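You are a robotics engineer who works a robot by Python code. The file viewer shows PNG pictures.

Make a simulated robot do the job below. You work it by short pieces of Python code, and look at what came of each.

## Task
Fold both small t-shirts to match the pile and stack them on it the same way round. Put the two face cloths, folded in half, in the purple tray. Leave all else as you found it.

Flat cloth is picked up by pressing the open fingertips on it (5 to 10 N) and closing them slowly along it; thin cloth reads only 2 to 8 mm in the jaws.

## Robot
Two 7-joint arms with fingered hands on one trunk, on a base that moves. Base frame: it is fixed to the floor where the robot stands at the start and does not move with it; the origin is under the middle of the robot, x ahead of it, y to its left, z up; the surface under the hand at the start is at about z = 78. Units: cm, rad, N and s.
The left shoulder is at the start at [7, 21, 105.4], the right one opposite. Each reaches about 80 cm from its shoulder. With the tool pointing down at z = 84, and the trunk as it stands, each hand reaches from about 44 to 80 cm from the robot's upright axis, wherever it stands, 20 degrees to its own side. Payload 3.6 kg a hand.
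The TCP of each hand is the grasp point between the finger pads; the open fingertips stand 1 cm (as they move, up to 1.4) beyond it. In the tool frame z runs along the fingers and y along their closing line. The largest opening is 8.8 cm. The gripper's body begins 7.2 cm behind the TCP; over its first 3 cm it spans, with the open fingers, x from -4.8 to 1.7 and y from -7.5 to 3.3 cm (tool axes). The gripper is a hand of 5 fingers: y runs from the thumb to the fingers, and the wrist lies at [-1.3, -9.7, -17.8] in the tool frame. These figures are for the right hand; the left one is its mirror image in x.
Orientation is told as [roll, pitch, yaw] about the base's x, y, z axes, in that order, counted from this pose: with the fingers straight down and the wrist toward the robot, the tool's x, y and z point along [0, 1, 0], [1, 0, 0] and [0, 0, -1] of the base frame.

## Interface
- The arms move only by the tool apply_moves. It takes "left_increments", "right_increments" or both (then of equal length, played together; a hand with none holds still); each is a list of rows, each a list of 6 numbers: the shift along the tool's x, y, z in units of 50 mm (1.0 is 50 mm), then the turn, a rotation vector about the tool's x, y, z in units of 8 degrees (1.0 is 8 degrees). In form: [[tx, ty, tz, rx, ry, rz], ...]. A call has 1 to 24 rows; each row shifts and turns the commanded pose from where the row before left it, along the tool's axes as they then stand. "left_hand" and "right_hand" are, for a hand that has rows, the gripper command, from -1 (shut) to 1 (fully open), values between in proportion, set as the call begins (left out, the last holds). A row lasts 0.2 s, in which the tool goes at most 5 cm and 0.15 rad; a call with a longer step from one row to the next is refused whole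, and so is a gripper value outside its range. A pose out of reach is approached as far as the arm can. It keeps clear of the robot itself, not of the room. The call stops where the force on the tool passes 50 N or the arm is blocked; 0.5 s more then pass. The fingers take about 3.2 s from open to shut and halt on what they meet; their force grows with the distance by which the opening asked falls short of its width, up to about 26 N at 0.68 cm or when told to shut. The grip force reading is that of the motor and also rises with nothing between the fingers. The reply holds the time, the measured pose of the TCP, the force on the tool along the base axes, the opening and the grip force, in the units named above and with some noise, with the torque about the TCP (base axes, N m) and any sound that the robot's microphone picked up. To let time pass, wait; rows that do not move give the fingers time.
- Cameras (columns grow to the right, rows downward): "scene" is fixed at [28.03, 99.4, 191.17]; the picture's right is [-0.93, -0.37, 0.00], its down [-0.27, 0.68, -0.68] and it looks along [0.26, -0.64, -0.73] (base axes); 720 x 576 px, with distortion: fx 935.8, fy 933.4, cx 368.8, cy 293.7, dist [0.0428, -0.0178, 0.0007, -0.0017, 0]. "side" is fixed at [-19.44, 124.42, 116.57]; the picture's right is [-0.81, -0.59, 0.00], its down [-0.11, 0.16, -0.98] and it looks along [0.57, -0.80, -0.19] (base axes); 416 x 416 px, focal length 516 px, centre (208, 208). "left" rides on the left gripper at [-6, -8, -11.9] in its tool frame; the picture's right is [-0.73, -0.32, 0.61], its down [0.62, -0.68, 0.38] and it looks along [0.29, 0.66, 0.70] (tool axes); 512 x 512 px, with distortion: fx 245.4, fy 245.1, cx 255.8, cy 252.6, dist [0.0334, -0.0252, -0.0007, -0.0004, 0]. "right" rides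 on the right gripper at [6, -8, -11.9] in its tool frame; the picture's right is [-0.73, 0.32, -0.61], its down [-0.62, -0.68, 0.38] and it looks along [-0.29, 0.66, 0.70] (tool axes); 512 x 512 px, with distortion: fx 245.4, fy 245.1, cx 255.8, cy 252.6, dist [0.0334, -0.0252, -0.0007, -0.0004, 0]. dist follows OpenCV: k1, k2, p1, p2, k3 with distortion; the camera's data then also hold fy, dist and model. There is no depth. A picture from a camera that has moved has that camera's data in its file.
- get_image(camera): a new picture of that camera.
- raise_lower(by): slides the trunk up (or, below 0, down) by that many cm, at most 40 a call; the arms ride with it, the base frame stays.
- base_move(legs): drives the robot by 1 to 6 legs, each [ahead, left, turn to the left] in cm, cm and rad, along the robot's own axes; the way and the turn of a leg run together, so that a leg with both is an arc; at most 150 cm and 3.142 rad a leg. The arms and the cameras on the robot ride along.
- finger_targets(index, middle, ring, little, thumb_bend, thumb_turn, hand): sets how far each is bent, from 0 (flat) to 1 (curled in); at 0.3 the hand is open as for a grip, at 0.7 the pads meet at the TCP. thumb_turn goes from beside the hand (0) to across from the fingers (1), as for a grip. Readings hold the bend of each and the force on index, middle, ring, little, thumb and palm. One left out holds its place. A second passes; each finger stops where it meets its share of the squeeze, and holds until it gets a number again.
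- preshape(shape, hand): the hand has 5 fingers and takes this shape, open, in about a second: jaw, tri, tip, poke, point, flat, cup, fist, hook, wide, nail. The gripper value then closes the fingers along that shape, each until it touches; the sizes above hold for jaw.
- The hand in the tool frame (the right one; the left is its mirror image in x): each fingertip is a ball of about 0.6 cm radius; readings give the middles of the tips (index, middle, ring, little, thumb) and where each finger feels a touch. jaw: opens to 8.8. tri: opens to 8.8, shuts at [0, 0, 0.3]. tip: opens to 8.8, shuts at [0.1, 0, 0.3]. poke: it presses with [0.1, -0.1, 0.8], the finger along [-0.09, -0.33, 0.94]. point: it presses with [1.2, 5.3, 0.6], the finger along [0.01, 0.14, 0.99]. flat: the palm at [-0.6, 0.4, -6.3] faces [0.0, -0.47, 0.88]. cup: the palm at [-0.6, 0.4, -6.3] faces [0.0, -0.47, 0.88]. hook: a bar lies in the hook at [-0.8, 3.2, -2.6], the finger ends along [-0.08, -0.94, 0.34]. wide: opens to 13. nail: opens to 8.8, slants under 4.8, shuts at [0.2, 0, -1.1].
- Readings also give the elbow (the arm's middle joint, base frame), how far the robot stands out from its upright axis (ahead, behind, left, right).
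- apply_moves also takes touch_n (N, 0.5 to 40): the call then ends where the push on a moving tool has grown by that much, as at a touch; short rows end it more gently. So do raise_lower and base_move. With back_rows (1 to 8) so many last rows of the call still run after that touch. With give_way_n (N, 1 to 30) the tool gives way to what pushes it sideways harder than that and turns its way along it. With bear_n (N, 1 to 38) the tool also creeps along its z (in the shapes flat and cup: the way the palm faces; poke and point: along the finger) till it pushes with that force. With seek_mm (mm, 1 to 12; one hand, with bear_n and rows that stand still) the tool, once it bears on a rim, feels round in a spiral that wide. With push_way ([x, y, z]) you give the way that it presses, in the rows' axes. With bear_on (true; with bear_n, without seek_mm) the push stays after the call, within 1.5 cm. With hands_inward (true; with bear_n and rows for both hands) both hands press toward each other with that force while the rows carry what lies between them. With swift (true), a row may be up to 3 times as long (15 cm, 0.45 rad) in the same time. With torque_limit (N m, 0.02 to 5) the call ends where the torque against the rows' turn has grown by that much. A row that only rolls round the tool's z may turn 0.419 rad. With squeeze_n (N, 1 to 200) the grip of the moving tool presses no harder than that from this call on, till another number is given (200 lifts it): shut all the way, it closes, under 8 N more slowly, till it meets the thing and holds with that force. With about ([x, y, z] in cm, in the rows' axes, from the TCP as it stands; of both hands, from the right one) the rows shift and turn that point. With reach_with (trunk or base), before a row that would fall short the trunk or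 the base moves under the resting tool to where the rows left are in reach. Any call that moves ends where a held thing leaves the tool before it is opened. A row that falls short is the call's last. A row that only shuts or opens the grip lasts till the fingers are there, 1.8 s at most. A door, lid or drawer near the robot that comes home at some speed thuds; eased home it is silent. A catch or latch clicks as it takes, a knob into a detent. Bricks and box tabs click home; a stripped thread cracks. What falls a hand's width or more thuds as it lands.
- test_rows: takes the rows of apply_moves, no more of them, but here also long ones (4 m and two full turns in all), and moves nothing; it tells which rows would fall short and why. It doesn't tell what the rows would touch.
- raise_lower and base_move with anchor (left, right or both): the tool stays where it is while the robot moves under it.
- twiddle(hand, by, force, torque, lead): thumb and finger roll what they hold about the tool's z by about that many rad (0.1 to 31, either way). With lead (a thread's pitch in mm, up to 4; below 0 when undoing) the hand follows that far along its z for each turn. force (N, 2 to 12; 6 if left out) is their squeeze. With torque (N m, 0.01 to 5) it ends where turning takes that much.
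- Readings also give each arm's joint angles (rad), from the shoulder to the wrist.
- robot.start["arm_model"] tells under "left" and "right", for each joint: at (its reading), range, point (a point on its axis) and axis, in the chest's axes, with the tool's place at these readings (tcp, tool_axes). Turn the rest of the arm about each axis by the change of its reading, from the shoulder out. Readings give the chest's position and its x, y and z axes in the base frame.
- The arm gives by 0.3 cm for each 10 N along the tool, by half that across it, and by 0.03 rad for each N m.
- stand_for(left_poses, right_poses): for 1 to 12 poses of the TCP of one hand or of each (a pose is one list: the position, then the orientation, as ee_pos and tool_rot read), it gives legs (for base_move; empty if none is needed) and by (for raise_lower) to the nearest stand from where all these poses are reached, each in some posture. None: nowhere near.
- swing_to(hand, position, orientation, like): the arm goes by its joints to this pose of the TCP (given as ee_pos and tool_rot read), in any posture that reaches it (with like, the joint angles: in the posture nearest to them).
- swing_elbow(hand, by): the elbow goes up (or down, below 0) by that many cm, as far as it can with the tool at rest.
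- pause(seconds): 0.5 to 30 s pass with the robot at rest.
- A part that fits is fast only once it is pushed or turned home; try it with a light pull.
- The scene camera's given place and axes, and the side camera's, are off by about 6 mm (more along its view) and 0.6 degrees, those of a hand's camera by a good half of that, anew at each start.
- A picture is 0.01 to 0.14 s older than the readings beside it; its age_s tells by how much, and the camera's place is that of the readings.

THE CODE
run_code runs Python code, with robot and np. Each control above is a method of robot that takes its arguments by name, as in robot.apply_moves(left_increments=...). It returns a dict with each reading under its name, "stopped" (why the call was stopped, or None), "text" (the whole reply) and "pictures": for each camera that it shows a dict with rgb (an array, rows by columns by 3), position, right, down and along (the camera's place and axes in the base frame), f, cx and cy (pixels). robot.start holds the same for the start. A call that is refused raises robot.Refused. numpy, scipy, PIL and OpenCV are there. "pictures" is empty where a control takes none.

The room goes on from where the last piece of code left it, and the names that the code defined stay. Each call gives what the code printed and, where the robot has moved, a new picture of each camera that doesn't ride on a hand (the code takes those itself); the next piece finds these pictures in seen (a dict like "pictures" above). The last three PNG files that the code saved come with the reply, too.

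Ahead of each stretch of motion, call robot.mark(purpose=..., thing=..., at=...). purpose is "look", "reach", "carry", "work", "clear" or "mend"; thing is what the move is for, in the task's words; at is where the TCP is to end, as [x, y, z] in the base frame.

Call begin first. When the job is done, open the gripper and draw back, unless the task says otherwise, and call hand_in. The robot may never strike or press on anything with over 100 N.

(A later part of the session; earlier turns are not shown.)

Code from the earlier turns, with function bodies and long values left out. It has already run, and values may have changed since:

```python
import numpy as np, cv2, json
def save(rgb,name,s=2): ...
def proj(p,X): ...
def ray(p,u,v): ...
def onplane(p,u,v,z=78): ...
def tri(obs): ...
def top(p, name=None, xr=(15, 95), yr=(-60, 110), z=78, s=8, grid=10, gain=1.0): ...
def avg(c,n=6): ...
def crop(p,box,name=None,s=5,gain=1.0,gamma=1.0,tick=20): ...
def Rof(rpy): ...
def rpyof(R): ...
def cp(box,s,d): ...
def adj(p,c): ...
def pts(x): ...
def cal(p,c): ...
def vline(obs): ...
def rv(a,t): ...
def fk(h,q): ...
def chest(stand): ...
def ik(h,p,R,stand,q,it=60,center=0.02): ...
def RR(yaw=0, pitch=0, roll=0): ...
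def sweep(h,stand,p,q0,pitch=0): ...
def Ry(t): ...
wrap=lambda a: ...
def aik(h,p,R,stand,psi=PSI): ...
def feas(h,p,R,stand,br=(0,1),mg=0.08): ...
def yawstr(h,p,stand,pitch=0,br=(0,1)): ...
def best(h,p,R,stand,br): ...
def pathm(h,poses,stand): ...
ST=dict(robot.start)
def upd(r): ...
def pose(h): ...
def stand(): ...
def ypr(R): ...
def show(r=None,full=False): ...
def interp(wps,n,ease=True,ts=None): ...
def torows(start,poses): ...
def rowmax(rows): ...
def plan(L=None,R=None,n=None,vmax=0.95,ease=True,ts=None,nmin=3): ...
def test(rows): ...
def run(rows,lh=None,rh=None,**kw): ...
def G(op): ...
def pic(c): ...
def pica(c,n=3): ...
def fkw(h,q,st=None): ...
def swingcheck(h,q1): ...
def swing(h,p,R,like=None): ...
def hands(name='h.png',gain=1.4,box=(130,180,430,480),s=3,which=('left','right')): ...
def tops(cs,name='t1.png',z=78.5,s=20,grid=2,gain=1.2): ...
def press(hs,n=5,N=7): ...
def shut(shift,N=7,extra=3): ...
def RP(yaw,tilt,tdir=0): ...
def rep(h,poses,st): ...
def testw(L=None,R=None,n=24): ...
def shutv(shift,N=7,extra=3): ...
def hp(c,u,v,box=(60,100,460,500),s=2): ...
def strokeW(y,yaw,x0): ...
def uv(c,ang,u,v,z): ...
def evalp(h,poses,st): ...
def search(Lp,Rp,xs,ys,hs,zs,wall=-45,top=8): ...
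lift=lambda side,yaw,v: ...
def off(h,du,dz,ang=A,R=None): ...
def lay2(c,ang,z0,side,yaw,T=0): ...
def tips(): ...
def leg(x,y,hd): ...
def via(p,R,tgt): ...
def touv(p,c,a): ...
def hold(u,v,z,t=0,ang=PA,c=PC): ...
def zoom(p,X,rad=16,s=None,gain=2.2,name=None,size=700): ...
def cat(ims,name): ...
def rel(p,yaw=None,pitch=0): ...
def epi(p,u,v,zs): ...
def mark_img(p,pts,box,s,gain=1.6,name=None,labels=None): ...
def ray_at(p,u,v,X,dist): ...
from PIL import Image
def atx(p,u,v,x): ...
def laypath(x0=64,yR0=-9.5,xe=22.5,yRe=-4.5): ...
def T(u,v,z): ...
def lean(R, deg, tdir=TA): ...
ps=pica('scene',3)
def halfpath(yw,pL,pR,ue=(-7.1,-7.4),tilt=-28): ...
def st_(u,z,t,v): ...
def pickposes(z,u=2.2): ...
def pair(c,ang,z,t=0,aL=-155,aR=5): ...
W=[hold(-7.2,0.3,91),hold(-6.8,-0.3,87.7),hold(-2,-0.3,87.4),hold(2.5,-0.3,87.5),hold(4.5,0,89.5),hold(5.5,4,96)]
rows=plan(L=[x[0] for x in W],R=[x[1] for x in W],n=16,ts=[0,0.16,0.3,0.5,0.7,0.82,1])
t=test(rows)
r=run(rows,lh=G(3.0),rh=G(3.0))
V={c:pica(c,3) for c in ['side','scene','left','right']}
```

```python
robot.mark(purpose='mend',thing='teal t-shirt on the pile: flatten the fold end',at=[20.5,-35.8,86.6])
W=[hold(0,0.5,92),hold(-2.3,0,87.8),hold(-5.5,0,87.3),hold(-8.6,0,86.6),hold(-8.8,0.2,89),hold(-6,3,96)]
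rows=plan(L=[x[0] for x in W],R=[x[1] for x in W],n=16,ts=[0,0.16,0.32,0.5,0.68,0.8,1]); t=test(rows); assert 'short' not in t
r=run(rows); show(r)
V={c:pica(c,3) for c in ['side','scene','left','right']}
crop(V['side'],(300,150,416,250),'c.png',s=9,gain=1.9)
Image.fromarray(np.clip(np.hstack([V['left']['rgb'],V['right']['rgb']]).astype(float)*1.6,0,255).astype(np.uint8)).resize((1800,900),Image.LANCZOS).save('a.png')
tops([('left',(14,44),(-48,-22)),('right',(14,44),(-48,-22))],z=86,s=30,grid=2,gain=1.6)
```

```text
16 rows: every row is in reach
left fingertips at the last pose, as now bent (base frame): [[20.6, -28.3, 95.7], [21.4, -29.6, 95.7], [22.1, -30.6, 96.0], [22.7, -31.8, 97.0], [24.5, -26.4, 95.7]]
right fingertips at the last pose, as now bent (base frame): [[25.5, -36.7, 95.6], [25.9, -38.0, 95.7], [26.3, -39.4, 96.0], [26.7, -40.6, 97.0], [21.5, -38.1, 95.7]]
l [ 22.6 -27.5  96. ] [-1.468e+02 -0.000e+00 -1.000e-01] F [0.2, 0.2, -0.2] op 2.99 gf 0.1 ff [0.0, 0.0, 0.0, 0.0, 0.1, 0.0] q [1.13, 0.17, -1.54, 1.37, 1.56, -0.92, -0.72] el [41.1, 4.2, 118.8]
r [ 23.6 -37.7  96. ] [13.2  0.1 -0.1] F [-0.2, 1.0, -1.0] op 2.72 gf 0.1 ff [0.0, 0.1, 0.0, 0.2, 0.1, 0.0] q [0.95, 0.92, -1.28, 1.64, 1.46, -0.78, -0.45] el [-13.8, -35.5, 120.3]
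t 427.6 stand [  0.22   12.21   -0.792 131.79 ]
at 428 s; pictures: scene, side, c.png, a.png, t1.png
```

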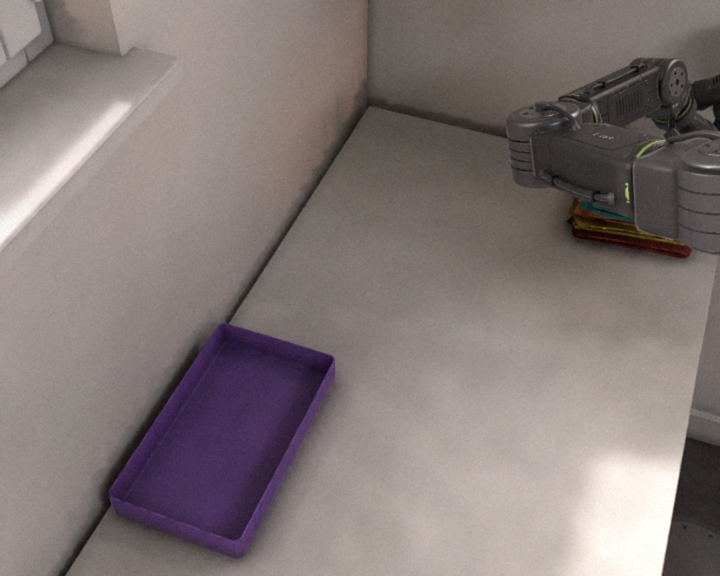

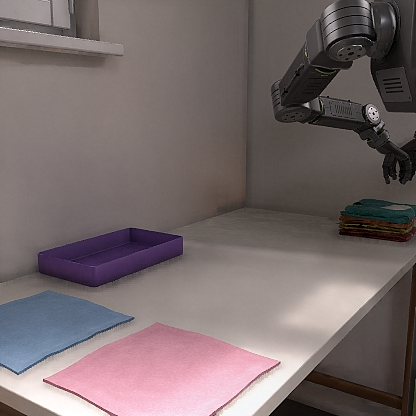

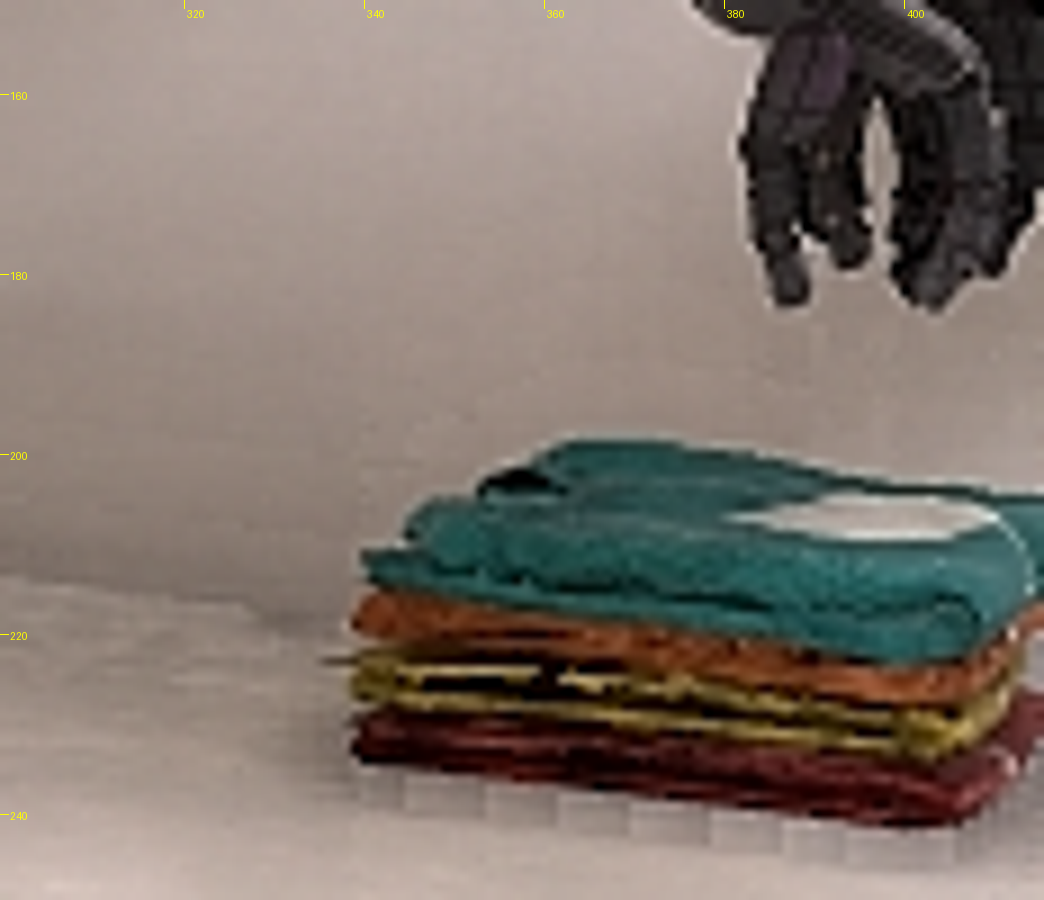

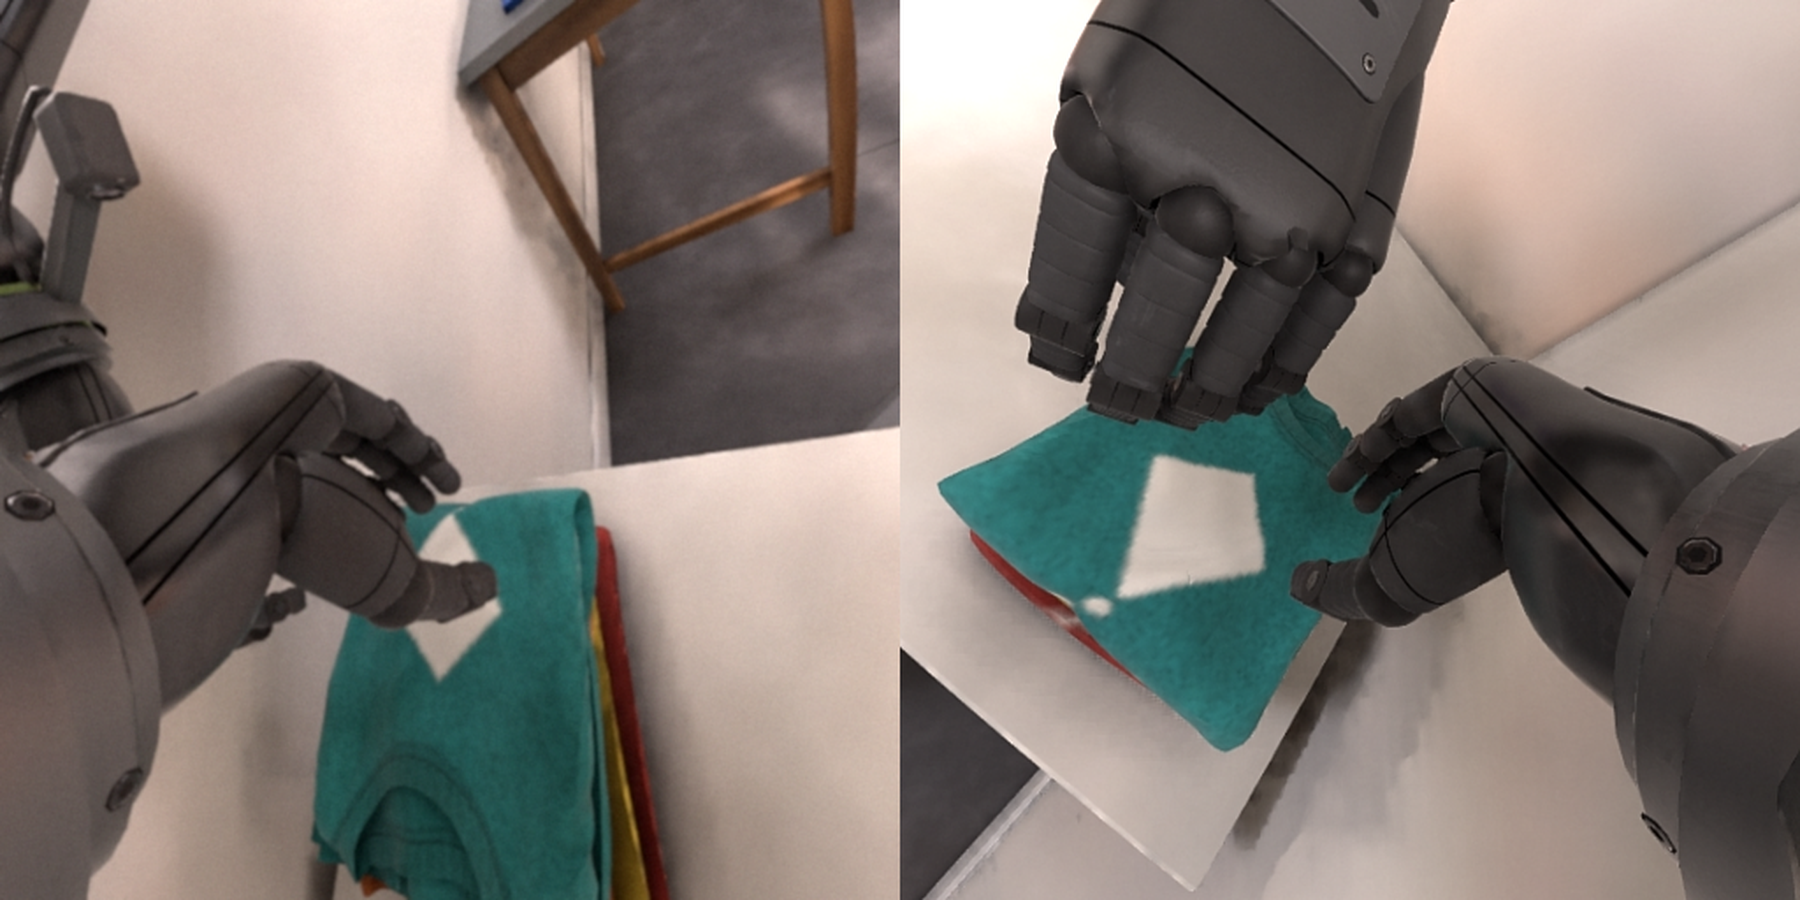

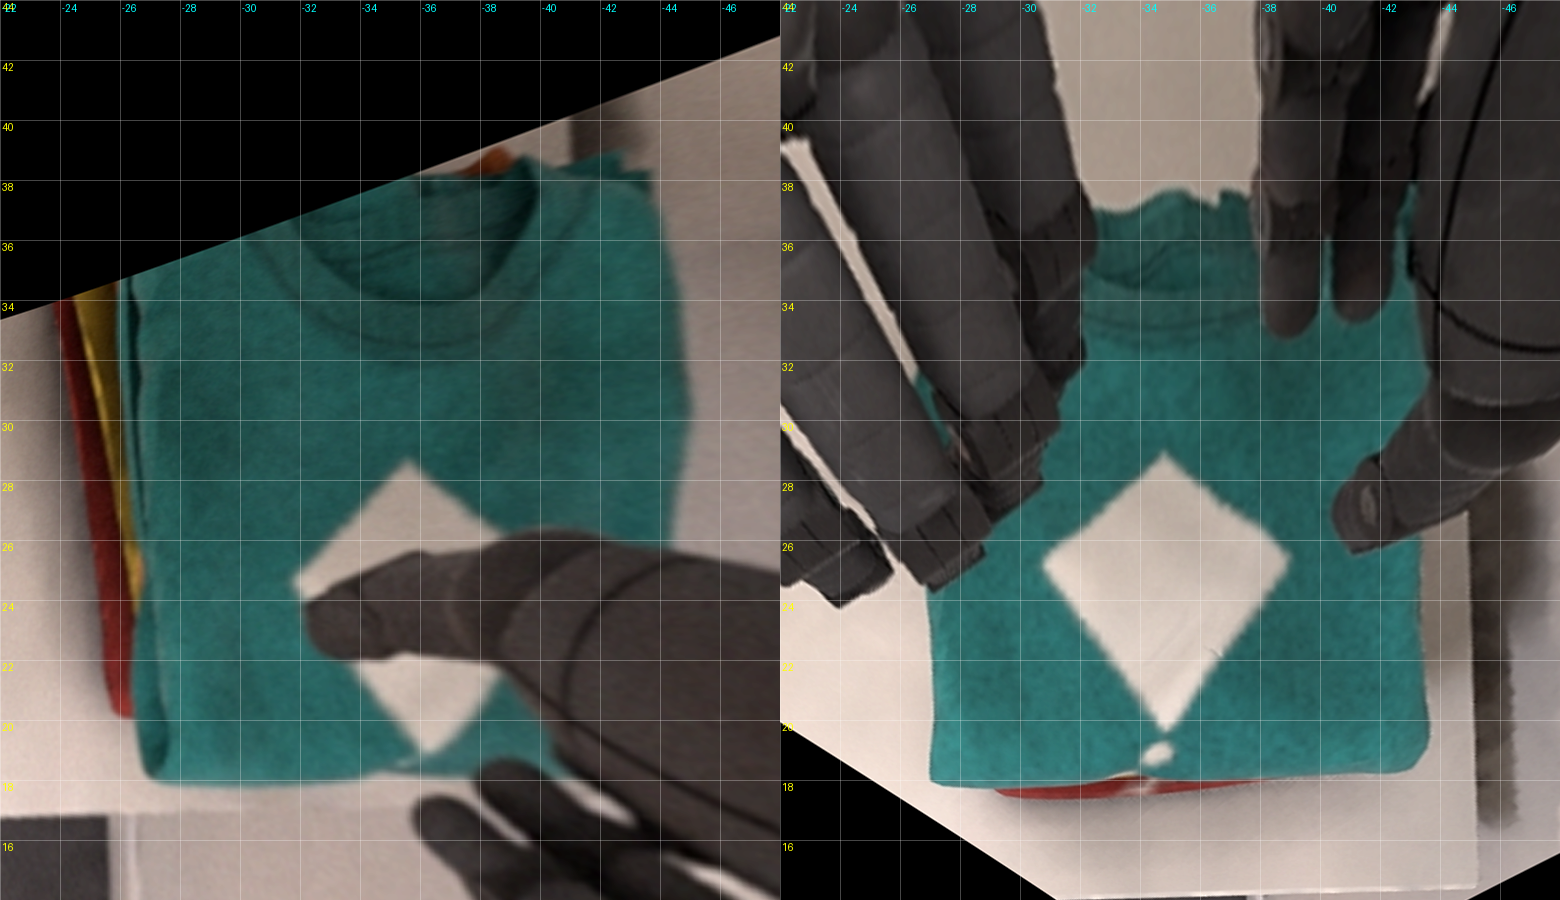

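```python
def fakecam(h,p,R):
    P0=dict(V[h]); p0,R0=pose(h)
    M=R@R0.T
    P0['position']=p+M@(np.array(V[h]['position'])-p0)
    for k_ in ['right','down','along']: P0[k_]=M@np.array(V[h][k_])
    return P0
c1=fakecam('right',np.array([19.1,20.3,79.2]),RR(67,2.9,-9.8))
for u,v in [(82,174),(92,179),(113,152),(143,168),(125,100),(142,100)]:
    print((u,v),onplane(c1,u,v,0).round(1), 'at y=82:',(lambda o,d:(o+d*(82-o[1])/d[1]).round(1))(np.array(c1['position']),ray(c1,u,v)))
c2=fakecam('right',np.array([24.9,27.4,86.2]),RR(84.8,0.1,0))
for u,v in [(147,135),(160,100),(180,100)]:
    print((u,v),'at y=82:',(lambda o,d:(o+d*(82-o[1])/d[1]).round(1))(np.array(c2['position']),ray(c2,u,v)))
ps=pica('side',3)
print('right leg',[atx(ps,405,400,x).round(1) for x in (15,18,21)])
print([l for l in robot.start['text'].split('\n') if 'out' in l][:3])
print([l for l in ST['text'].split('\n') if 'out' in l][:3])
Image.fromarray(np.clip(ps['rgb'].astype(float)*1.8,0,255).astype(np.uint8)).resize((1248,1248),Image.LANCZOS).save('a.png')
```

```text
Traceback (most recent call last):
  File "code139", line 10, in <module>
    print((u,v),onplane(c1,u,v,0).round(1), 'at y=82:',(lambda o,d:(o+d*(82-o[1])/d[1]).round(1))(np.array(c1['position']),ray(c1,u,v)))
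                                                       ~~~~~~~~~~~~~~~~~~~~~~~~~~~~~~~~~~~~~~~~~~^^^^^^^^^^^^^^^^^^^^^^^^^^^^^^^^^^^^^^
  File "code139", line 10, in <lambda>
    print((u,v),onplane(c1,u,v,0).round(1), 'at y=82:',(lambda o,d:(o+d*(82-o[1])/d[1]).round(1))(np.array(c1['position']),ray(c1,u,v)))
                                                                      ~^^~~~~~~~~
TypeError: can't multiply sequence by non-int of type 'numpy.float64'
at 428 s; pictures: none, as the robot has not moved
```

```python
def aty(p,u,v,y):
    o,d=ray(p,u,v); o=np.array(o); d=np.array(d); return o+d*(y-o[1])/d[1]
for u,v in [(82,174),(92,179),(113,152),(143,168),(125,100),(142,100)]:
    print((u,v),onplane(c1,u,v,0).round(1), 'at y=82:',aty(c1,u,v,82).round(1))
c2=fakecam('right',np.array([24.9,27.4,86.2]),RR(84.8,0.1,0))
for u,v in [(147,135),(160,100),(180,100)]:
    print((u,v),'at y=82:',aty(c2,u,v,82).round(1))
ps=pica('side',3)
print('right leg',[atx(ps,411,380,x).round(1) for x in (15,18,21)])
print([l for l in robot.start['text'].split('\n') if 'out' in l][:3])
print([l for l in ST['text'].split('\n') if 'out' in l][:3])
Image.fromarray(np.clip(ps['rgb'].astype(float)*1.8,0,255).astype(np.uint8)).resize((1248,1248),Image.LANCZOS).save('a.png')
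```

```text
(82, 174) [13.1 80.2  0. ] at y=82: [13.3 82.  -2.6]
(92, 179) [16.3 80.2  0. ] at y=82: [16.5 82.  -2.5]
(113, 152) [18.8 96.7  0. ] at y=82: [17.  82.  16.2]
(143, 168) [30.9 97.7  0. ] at y=82: [26.6 82.  17.1]
(125, 100) [ 15.3 127.4   0. ] at y=82: [12.5 82.  36.4]
(142, 100) [ 21.2 135.1   0. ] at y=82: [15.6 82.  39.8]
(147, 135) at y=82: [ 0.5 82.  42.3]
(160, 100) at y=82: [ 0.2 82.  54.4]
(180, 100) at y=82: [ 4.3 82.  58.3]
right leg [array([ 15. , -31.1,  34.2]), array([ 18. , -44.5,  27. ]), array([ 21. , -58. ,  19.9])]
['stands out: [59.0, 27.0, 51.0, 53.0]']
['stands out: [59.0, 27.0, 51.0, 53.0]']
at 428 s; pictures: a.png
```

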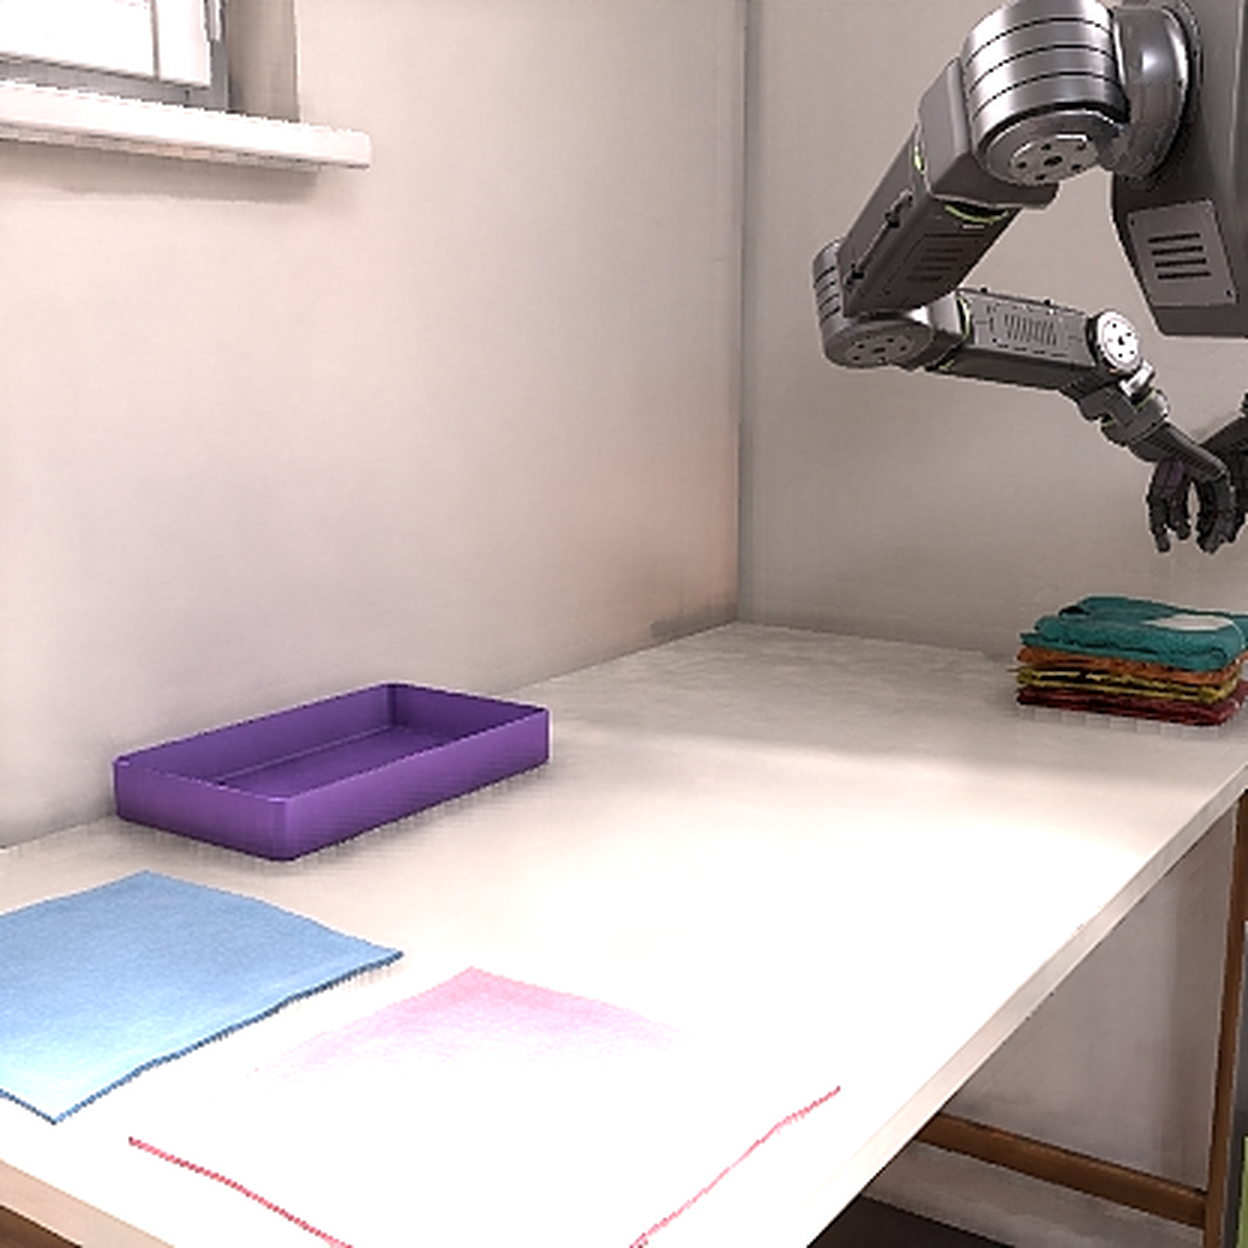

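```python
def cp(c,ang,z,t=0,hw=8.5,yw=8,u=0):
    return [(uv(c,ang,u,hw,z),RP(ang-yw,t,ang)),(uv(c,ang,u,-hw,z),RP(ang+yw,t,ang))]
import io,contextlib
def srch(PP,*a,**k):
    res=search([x[0] for x in PP],[x[1] for x in PP],*a,**k)
PINK=(26.8,70.8); BLUE=(56.9,71.8); TRAY=(72.7,35.8)
print('tray'); PT=[cp((78.5,35.9),1,96,15),cp((78.5,35.9),1,88.5,15),cp((73,35.8),1,85.5,8),cp((68.5,35.7),1,80.3,0)]
srch(PT,[0,2,4],[36,42,47],[-0.2,-0.1,0],[108,113,118,123],wall=-100,top=6)
print('blue'); PB=[cp(BLUE,0,79.2),cp(BLUE,0,96)]
srch(PB,[-3,0,2],[42,47],[0,0.15,0.3,0.45],[113,118,123],wall=-100,top=6)
print('pink'); PPk=[cp(PINK,0,79.2),cp(PINK,0,96)]
srch(PPk,[-20,-16],[55,62,70],[0,0.15],[113,118,123],wall=-100,top=4)
srch(PPk,[-12,-6,0],[47],[0,0.3,0.6],[113,118,123],wall=-100,top=4)
```

```text
tray
[0.64, 0.64, 0.64, 6.3] (4, 36, 0, 118)
[0.61, 0.61, 0.62, 5.4] (2, 36, 0, 108)
[0.6, 0.6, 0.62, 4.8] (4, 36, 0, 113)
[0.59, 0.6, 0.59, 6.5] (2, 36, 0, 113)
[0.58, 0.58, 0.61, 3.9] (4, 36, 0, 108)
[0.57, 0.57, 0.62, 8.4] (4, 42, -0.1, 113)
blue
[0.42, 0.65, 0.42, 32.7] (-3, 47, 0.3, 123)
[0.39, 0.65, 0.39, 31.8] (0, 47, 0.3, 118)
[0.39, 0.63, 0.39, 32.3] (-3, 47, 0.3, 113)
[0.38, 0.66, 0.38, 32.7] (-3, 42, 0.3, 118)
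[0.38, 0.65, 0.38, 32.4] (-3, 47, 0.3, 118)
[0.38, 0.6, 0.38, 31.9] (0, 42, 0.3, 113)
pink
[0.34, 0.35, 0.34, 31.2] (-20, 70, 0, 123)
[0.32, 0.32, 0.36, 31.2] (-20, 55, 0, 123)
[0.31, 0.44, 0.31, 31.4] (-20, 55, 0.15, 123)
[0.31, 0.31, 0.33, 31.1] (-20, 70, 0, 118)
[0.22, 0.29, 0.22, 35.8] (-12, 47, 0.3, 113)
[0.19, 0.3, 0.19, 36.7] (-12, 47, 0.3, 118)
[0.18, 0.35, 0.18, 35.3] (-12, 47, 0.3, 123)
[0.15, 0.15, 0.15, 31.5] (-12, 47, 0, 123)
at 428 s; pictures: none, as the robot has not moved
```

```python
print('pink'); PPk=[cp(PINK,0,79.2,0,yw=10),cp(PINK,0,84,0,yw=10),cp(PINK,0,96,20,u=6,yw=10)]
srch(PPk,[-18,-15,-12],[50,56,62,68],[0,0.15,0.3],[108,113,118,123,128],wall=-100,top=10)
print('blue'); PB=[cp(BLUE,0,79.2,yw=10),cp(BLUE,0,84,yw=10),cp(BLUE,0,96,20,yw=10)]
srch(PB,[-6,-3,0],[42,47],[0.15,0.3,0.45],[108,113,118,123],wall=-100,top=6)
```

```text
pink
[0.3, 0.38, 0.3, 32.2] (-18, 50, 0.15, 108)
[0.29, 0.35, 0.29, 30.9] (-18, 68, 0.15, 128)
[0.29, 0.31, 0.29, 31.2] (-18, 68, 0, 128)
[0.29, 0.3, 0.29, 30.7] (-15, 68, 0, 128)
[0.28, 0.39, 0.28, 32.1] (-18, 50, 0.15, 113)
[0.27, 0.46, 0.27, 31.2] (-18, 62, 0.15, 128)
[0.27, 0.42, 0.27, 30.7] (-18, 68, 0.3, 128)
[0.27, 0.33, 0.27, 32.2] (-18, 56, 0.15, 108)
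[0.27, 0.27, 0.31, 33.5] (-15, 50, 0.15, 108)
[0.27, 0.27, 0.29, 31.1] (-18, 50, 0, 108)
blue
[0.36, 0.69, 0.36, 32.2] (-6, 47, 0.15, 108)
[0.36, 0.69, 0.36, 31.5] (-3, 47, 0.15, 108)
[0.36, 0.67, 0.36, 31.7] (-6, 42, 0.3, 108)
[0.35, 0.75, 0.35, 31.5] (-3, 47, 0.15, 113)
[0.34, 0.68, 0.34, 31.7] (0, 47, 0.15, 108)
[0.34, 0.68, 0.34, 31.5] (-6, 47, 0.3, 108)
at 428 s; pictures: none, as the robot has not moved
```

```python
for st in [(-15,56,0.15,128),(-15,62,0.1,128),(-15,62,0.1,131.8),(-15,56,0.2,118),(-10,47,0.3,125),(-15,50,0.2,125)]:
    print('pink',st,rep('left',[x[0] for x in PPk],st),rep('right',[x[1] for x in PPk],st))
for st in [(-3,47,0.3,118),(0,47,0.3,118),(0,47,0.2,115),(0,42,0.3,115),(0,40,0.35,115)]:
    print('blue',st,rep('left',[x[0] for x in PB],st),rep('right',[x[1] for x in PB],st))
for st in [(1,36,0,115),(1,40,-0.05,115),(1,42,-0.1,115),(2,40,-0.05,118),(1,47,-0.17,115)]:
    print('tray',st,rep('left',[x[0] for x in PT],st),rep('right',[x[1] for x in PT],st))
```

```text
pink (-15, 56, 0.15, 128) ['0.71 e[2, 101, 113]', '0.60 e[2, 103, 116]', '0.42 e[-8, 95, 103]'] ['0.30 e[-4, 40, 97]', '0.23 e[25, 39, 121]', '0.20 e[-3, 42, 98]']
pink (-15, 62, 0.1, 128) ['0.57 e[7, 104, 113]', '0.50 e[9, 105, 118]', '0.37 e[8, 107, 120]'] ['0.35 e[-7, 44, 97]', '0.24 e[24, 38, 121]', '0.25 e[-5, 46, 98]']
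pink (-15, 62, 0.1, 131.8) ['0.64 e[7, 103, 115]', '0.56 e[9, 104, 119]', '0.46 e[-7, 98, 105]'] ['0.44 e[-6, 42, 101]', '0.31 e[-7, 44, 101]', '0.34 e[-6, 45, 101]']
pink (-15, 56, 0.2, 118) ['0.50 e[0, 104, 107]', '0.40 e[0, 105, 109]', '0.30 e[-2, 103, 103]'] ['0.20 e[26, 39, 117]', '0.21 e[26, 40, 122]', '0.14 e[22, 42, 133]']
pink (-10, 47, 0.3, 125) ['0.69 e[-7, 94, 107]', '0.55 e[-9, 94, 107]', '0.39 e[-9, 88, 100]'] ['0.18 e[-1, 36, 95]', '0.16 e[30, 44, 123]', '0.09 e[25, 47, 135]']
pink (-15, 50, 0.2, 125) ['0.74 e[-4, 97, 110]', '0.60 e[-5, 98, 111]', '0.45 e[-9, 92, 102]'] ['0.25 e[24, 39, 117]', '0.24 e[25, 39, 122]', '0.11 e[-2, 42, 96]']
blue (-3, 47, 0.3, 118) ['0.82 e[20, 86, 107]', '0.79 e[20, 88, 111]', '0.86 e[15, 94, 114]'] ['0.48 e[39, 36, 111]', '0.46 e[40, 36, 115]', '0.27 e[38, 37, 126]']
blue (0, 47, 0.3, 118) ['0.86 e[21, 89, 108]', '0.78 e[21, 91, 111]', '0.85 e[16, 95, 116]'] ['0.44 e[42, 36, 113]', '0.40 e[43, 35, 116]', '0.23 e[41, 37, 127]']
blue (0, 47, 0.2, 115) ['0.80 e[22, 92, 107]', '0.74 e[22, 93, 112]', '0.75 e[16, 96, 112]'] ['0.42 e[40, 35, 110]', '0.42 e[41, 36, 116]', '0.28 e[38, 37, 127]']
blue (0, 42, 0.3, 115) ['0.83 e[20, 86, 107]', '0.76 e[20, 87, 111]', '0.86 e[14, 91, 112]'] ['0.39 e[41, 36, 111]', '0.40 e[41, 35, 115]', '0.27 e[39, 36, 126]']
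blue (0, 40, 0.35, 115) ['0.82 e[20, 83, 107]', '0.76 e[20, 85, 111]', '0.89 e[14, 89, 112]'] ['0.40 e[41, 35, 111]', '0.41 e[42, 35, 115]', '0.26 e[39, 36, 126]']
tray (1, 36, 0, 115) ['0.58 e[38, 60, 113]', '0.51 e[38, 57, 109]', '0.67 e[38, 62, 109]', '0.68 e[37, 63, 109]'] ['0.57 e[38, 13, 113]', '0.49 e[38, 15, 108]', '0.68 e[37, 9, 108]', '0.71 e[37, 8, 109]']
tray (1, 40, -0.05, 115) ['0.58 e[39, 62, 113]', '0.51 e[39, 60, 109]', '0.65 e[39, 64, 111]', '0.64 e[39, 65, 109]'] ['0.55 e[37, 15, 113]', '0.36 e[36, 20, 107]', '0.68 e[36, 12, 108]', '0.71 e[36, 11, 109]']
tray (1, 42, -0.1, 115) ['0.63 e[41, 63, 114]', '0.57 e[40, 62, 109]', '0.64 e[40, 65, 111]', '0.61 e[40, 66, 109]'] ['0.39 e[36, 20, 111]', 'far', '0.61 e[35, 14, 108]', '0.67 e[34, 12, 106]']
tray (2, 40, -0.05, 118) ['0.61 e[40, 63, 114]', '0.53 e[40, 60, 110]', '0.66 e[39, 64, 111]', '0.67 e[39, 65, 110]'] ['0.60 e[38, 14, 114]', '0.44 e[37, 18, 108]', '0.69 e[36, 11, 110]', '0.72 e[36, 10, 109]']
tray (1, 47, -0.17, 115) ['0.61 e[42, 65, 115]', '0.56 e[41, 63, 109]', '0.63 e[42, 66, 112]', '0.60 e[42, 67, 110]'] ['far', 'far', '0.54 e[33, 19, 108]', '0.62 e[32, 16, 106]']
at 428 s; pictures: none, as the robot has not moved
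```

```python
tgt=(-2,46,0.25)
hv=cp(BLUE,0,102,0,yw=10,u=-1)
Lv=via(hv[0][0],hv[0][1],tgt); Rv=via(hv[1][0],hv[1][1],tgt)
print(Lv[0].round(1),np.round(np.degrees(rpyof(Lv[1]))),Rv[0].round(1),np.round(np.degrees(rpyof(Rv[1]))))
robot.mark(purpose='reach',thing='blue face cloth, along its middle line',at=[56.9,71.8,79.3])
pl0=pose('left')[0]; pr0=pose('right')[0]
Lw=[((pl0+Lv[0])/2+np.array([1,3,1]),RR(-112,0)),Lv]; Rw=[((pr0+Rv[0])/2+np.array([0,0,1]),RR(-12,0)),Rv]
rows=plan(L=Lw,R=Rw,n=14); t=test(rows)
print(leg(*tgt))
```

```text
[ 58.6 -20.4 102. ] [  0.   0. -70.] [ 43.9 -29.  102. ] [  0.   0. -50.]
14 rows: every row is in reach
left fingertips at the last pose, as now bent (base frame): [[58.9, -22.5, 101.7], [60.3, -22.1, 101.7], [61.5, -21.6, 102.0], [62.8, -21.4, 103.0], [57.9, -18.4, 101.7]]
right fingertips at the last pose, as now bent (base frame): [[45.7, -30.2, 101.6], [44.6, -31.1, 101.7], [43.6, -32.1, 102.0], [42.7, -33.0, 103.0], [42.5, -27.2, 101.7]]
[-11.260882073612265, 33.49263843441109, 1.042]
at 428 s; pictures: scene, side
```

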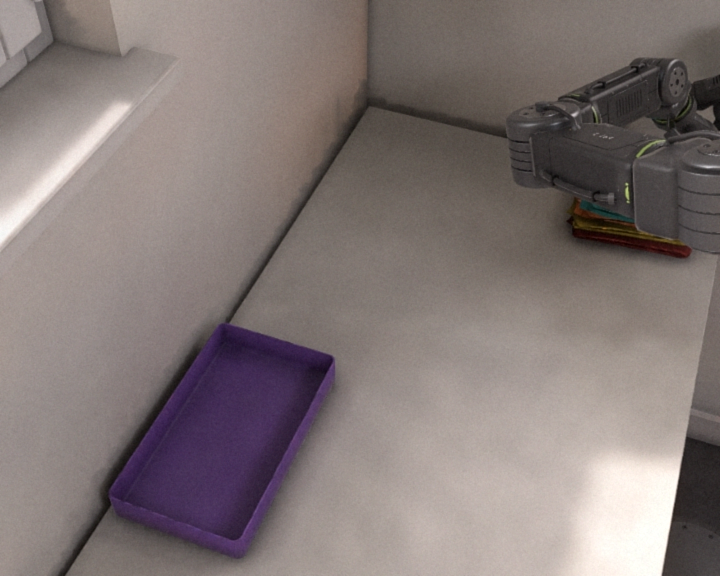

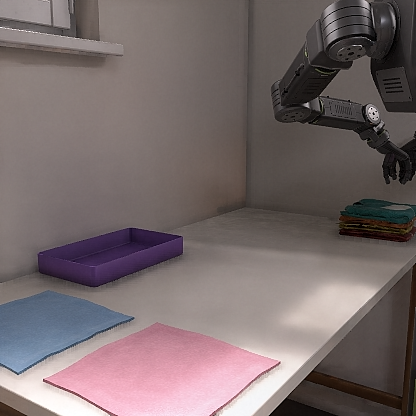

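```python
def leg2(a,b):
    th=b[2]-a[2]; d=np.array(b[:2])-np.array(a[:2])
    c,s=np.cos(a[2]),np.sin(a[2]); d=np.array([c*d[0]+s*d[1],-s*d[0]+c*d[1]])
    if abs(th)<1e-4: return [float(d[0]),float(d[1]),0.0]
    M=np.array([[np.sin(th),-(1-np.cos(th))],[1-np.cos(th),np.sin(th)]])/th
    v=np.linalg.solve(M,d); return [float(v[0]),float(v[1]),float(th)]
print(leg2(stand()[:3],tgt))
r=run(rows,lh=G(4.4),rh=G(4.4)); show(r)
mid=(-2,29,-0.27)
r=robot.base_move(legs=[leg2(stand()[:3],mid),leg2(mid,tgt)]); upd(r); show(r); print(r['stopped'])
V={c:pica(c,3) for c in ['side','scene','left','right']}
Image.fromarray(np.clip(np.hstack([V['left']['rgb'],V['right']['rgb']]).astype(float)*1.2,0,255).astype(np.uint8)).resize((1800,900),Image.LANCZOS).save('a.png')
top(V['scene'],'b.png',xr=(14,46),yr=(-50,-20),z=86,s=30,grid=2,gain=1.6)
tops([('left',(40,74),(55,89)),('right',(40,74),(55,89))],z=78.5,s=26,grid=2,gain=1.1)
```

```text
[-11.706873894079827, 33.455635345733455, 1.042]
l [ 58.6 -20.5 101.9] [-69.7   0.1  -0. ] F [0.3, 0.4, -0.1] op 4.25 gf 0.0 ff [0.0, 0.0, 0.0, 0.0, 0.0, 0.0] q [1.24, 0.69, -1.43, 1.34, 1.16, -0.82, 0.3] el [49.3, 17.5, 124.1]
r [ 43.9 -29.  102.1] [-49.7  -0.2  -0.2] F [0.5, 0.7, -0.7] op 4.25 gf 0.1 ff [0.1, 0.0, 0.1, 0.0, 0.1, 0.1] q [1.2, 0.19, -1.42, 1.36, 0.58, -1.36, 1.29] el [8.2, -29.7, 121.2]
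t 431.9 stand [  0.45   12.34   -0.792 131.92 ]
l [ 54.7  80.9 102. ] [-9.3  0.1 -0.1] F [0.3, 0.5, -0.4] op 4.25 gf 0.0 ff [0.0, 0.1, 0.1, 0.1, 0.1, 0.0] q [1.24, 0.7, -1.43, 1.34, 1.16, -0.82, 0.3] el [17.2, 91.5, 124.2]
r [ 54.8  64.  102. ] [10.6 -0.2 -0.3] F [0.0, 0.4, 0.1] op 4.25 gf 0.0 ff [0.1, 0.0, 0.0, 0.0, 0.0, 0.0] q [1.2, 0.19, -1.42, 1.36, 0.58, -1.36, 1.29] el [37.8, 32.5, 121.2]
t 435.8 stand [ -2.56   46.65    0.267 131.92 ]
None
at 436 s; pictures: scene, side, a.png, b.png, t1.png
```

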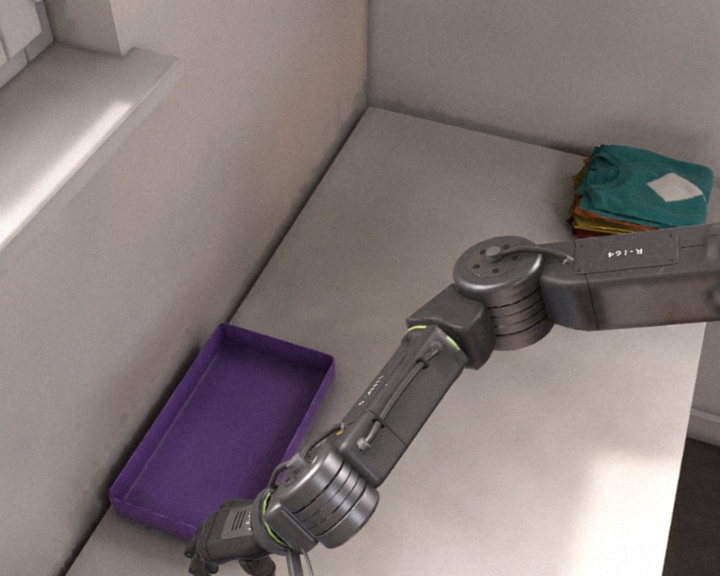

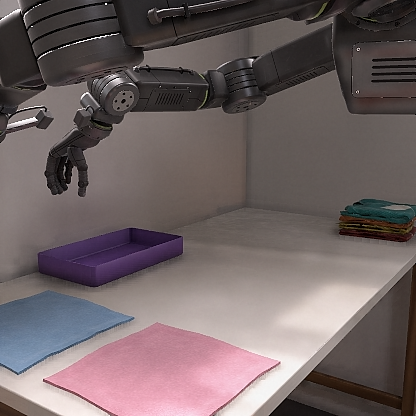

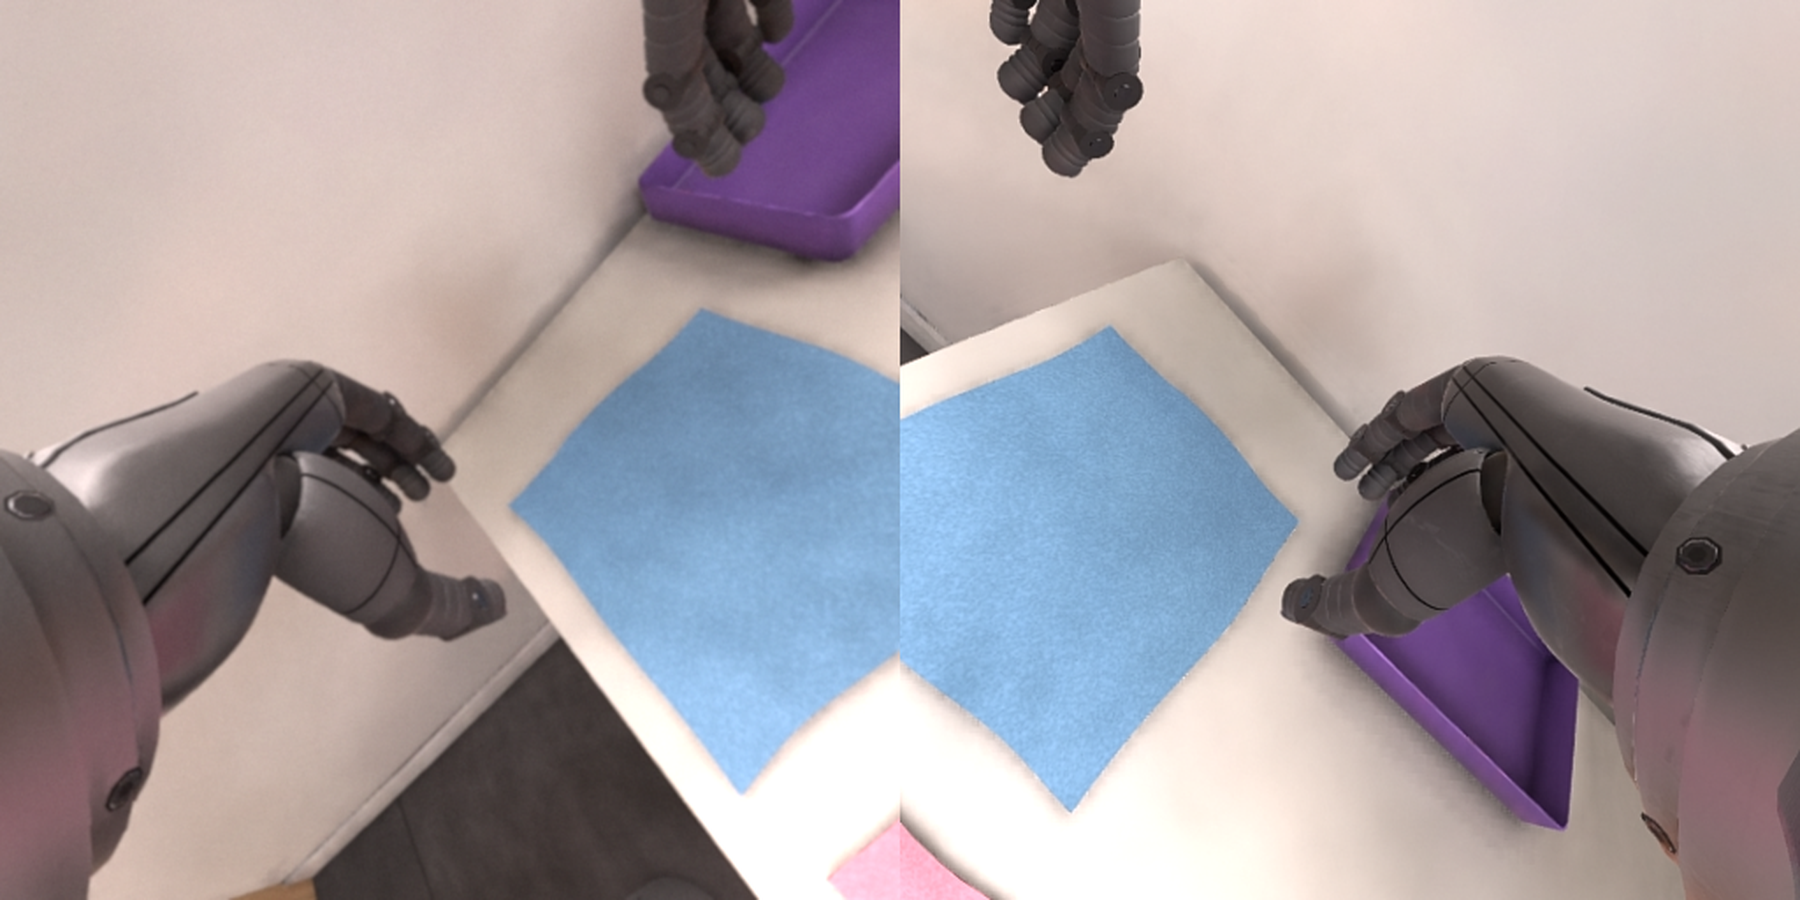

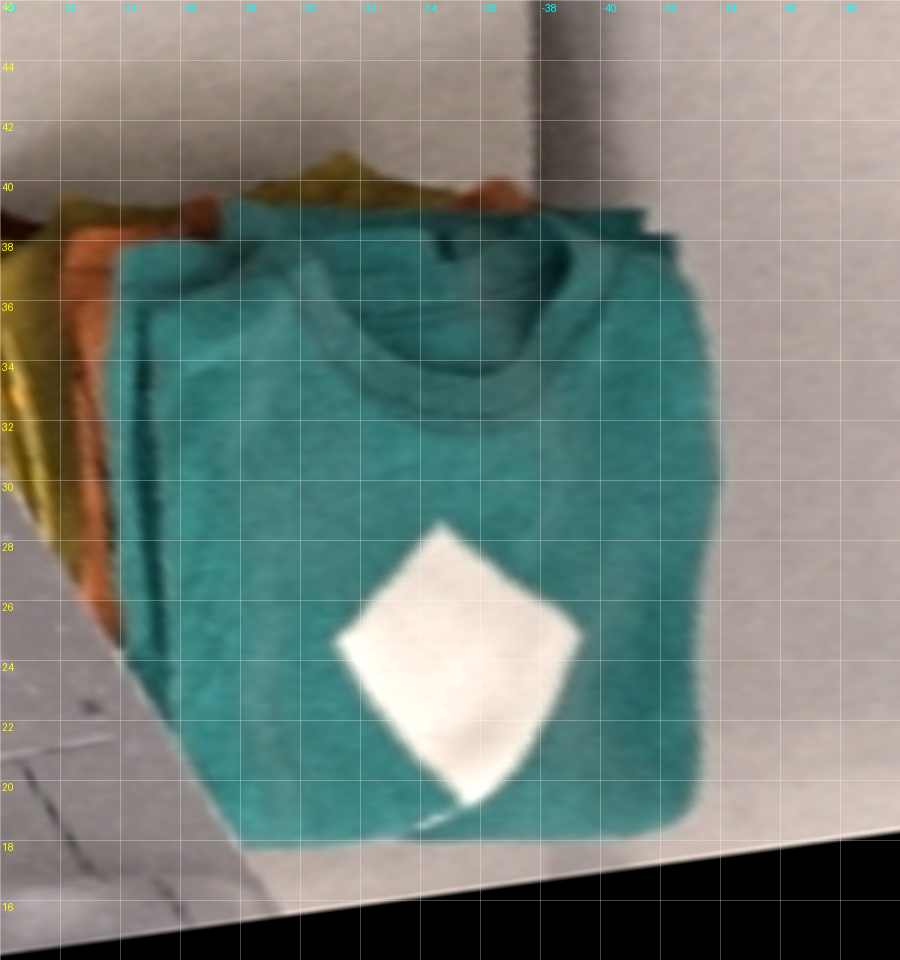

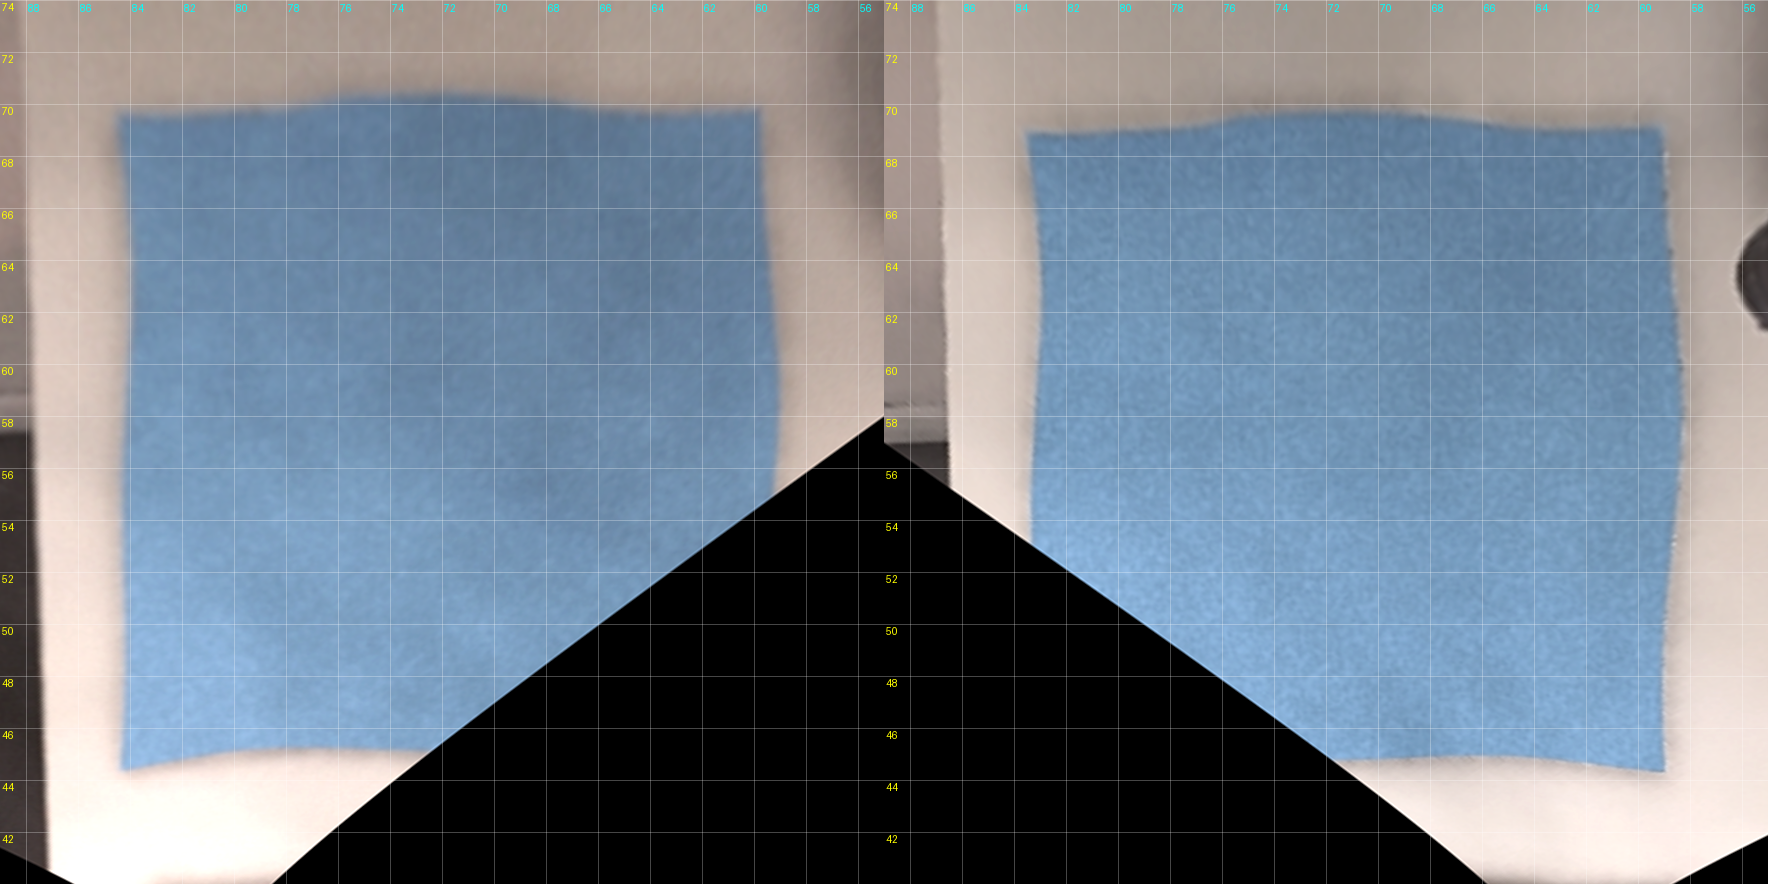

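```python
print(stand(), pose('left'), pose('right'))
print(PINK,BLUE,TRAY)
```

```text
(-2.56, 46.65, 0.267, 131.92) (array([ 54.71,  80.92, 101.95]), array([[ 0.16129597,  0.9869047 ,  0.00165122],
       [ 0.98690405, -0.16129202, -0.0022964 ],
       [-0.00199999,  0.002     , -0.999996  ]])) (array([ 54.85,  64.03, 102.03]), array([[-0.18395898,  0.98293183, -0.00202904],
       [ 0.9829212 ,  0.18394571, -0.00546649],
       [-0.00499996, -0.003     , -0.999983  ]]))
(26.8, 70.8) (56.9, 71.8) (72.7, 35.8)
at 436 s; pictures: none, as the robot has not moved
```

```python
p=pica('scene',2); Image.fromarray(p['rgb'].astype(np.uint8)).resize((1440,1152),Image.LANCZOS).save('s.png')
tops([('left',(38,88),(50,92)),('right',(38,88),(50,92))],z=78.4,s=18)
```

```text
at 436 s; pictures: s.png, t1.png
```

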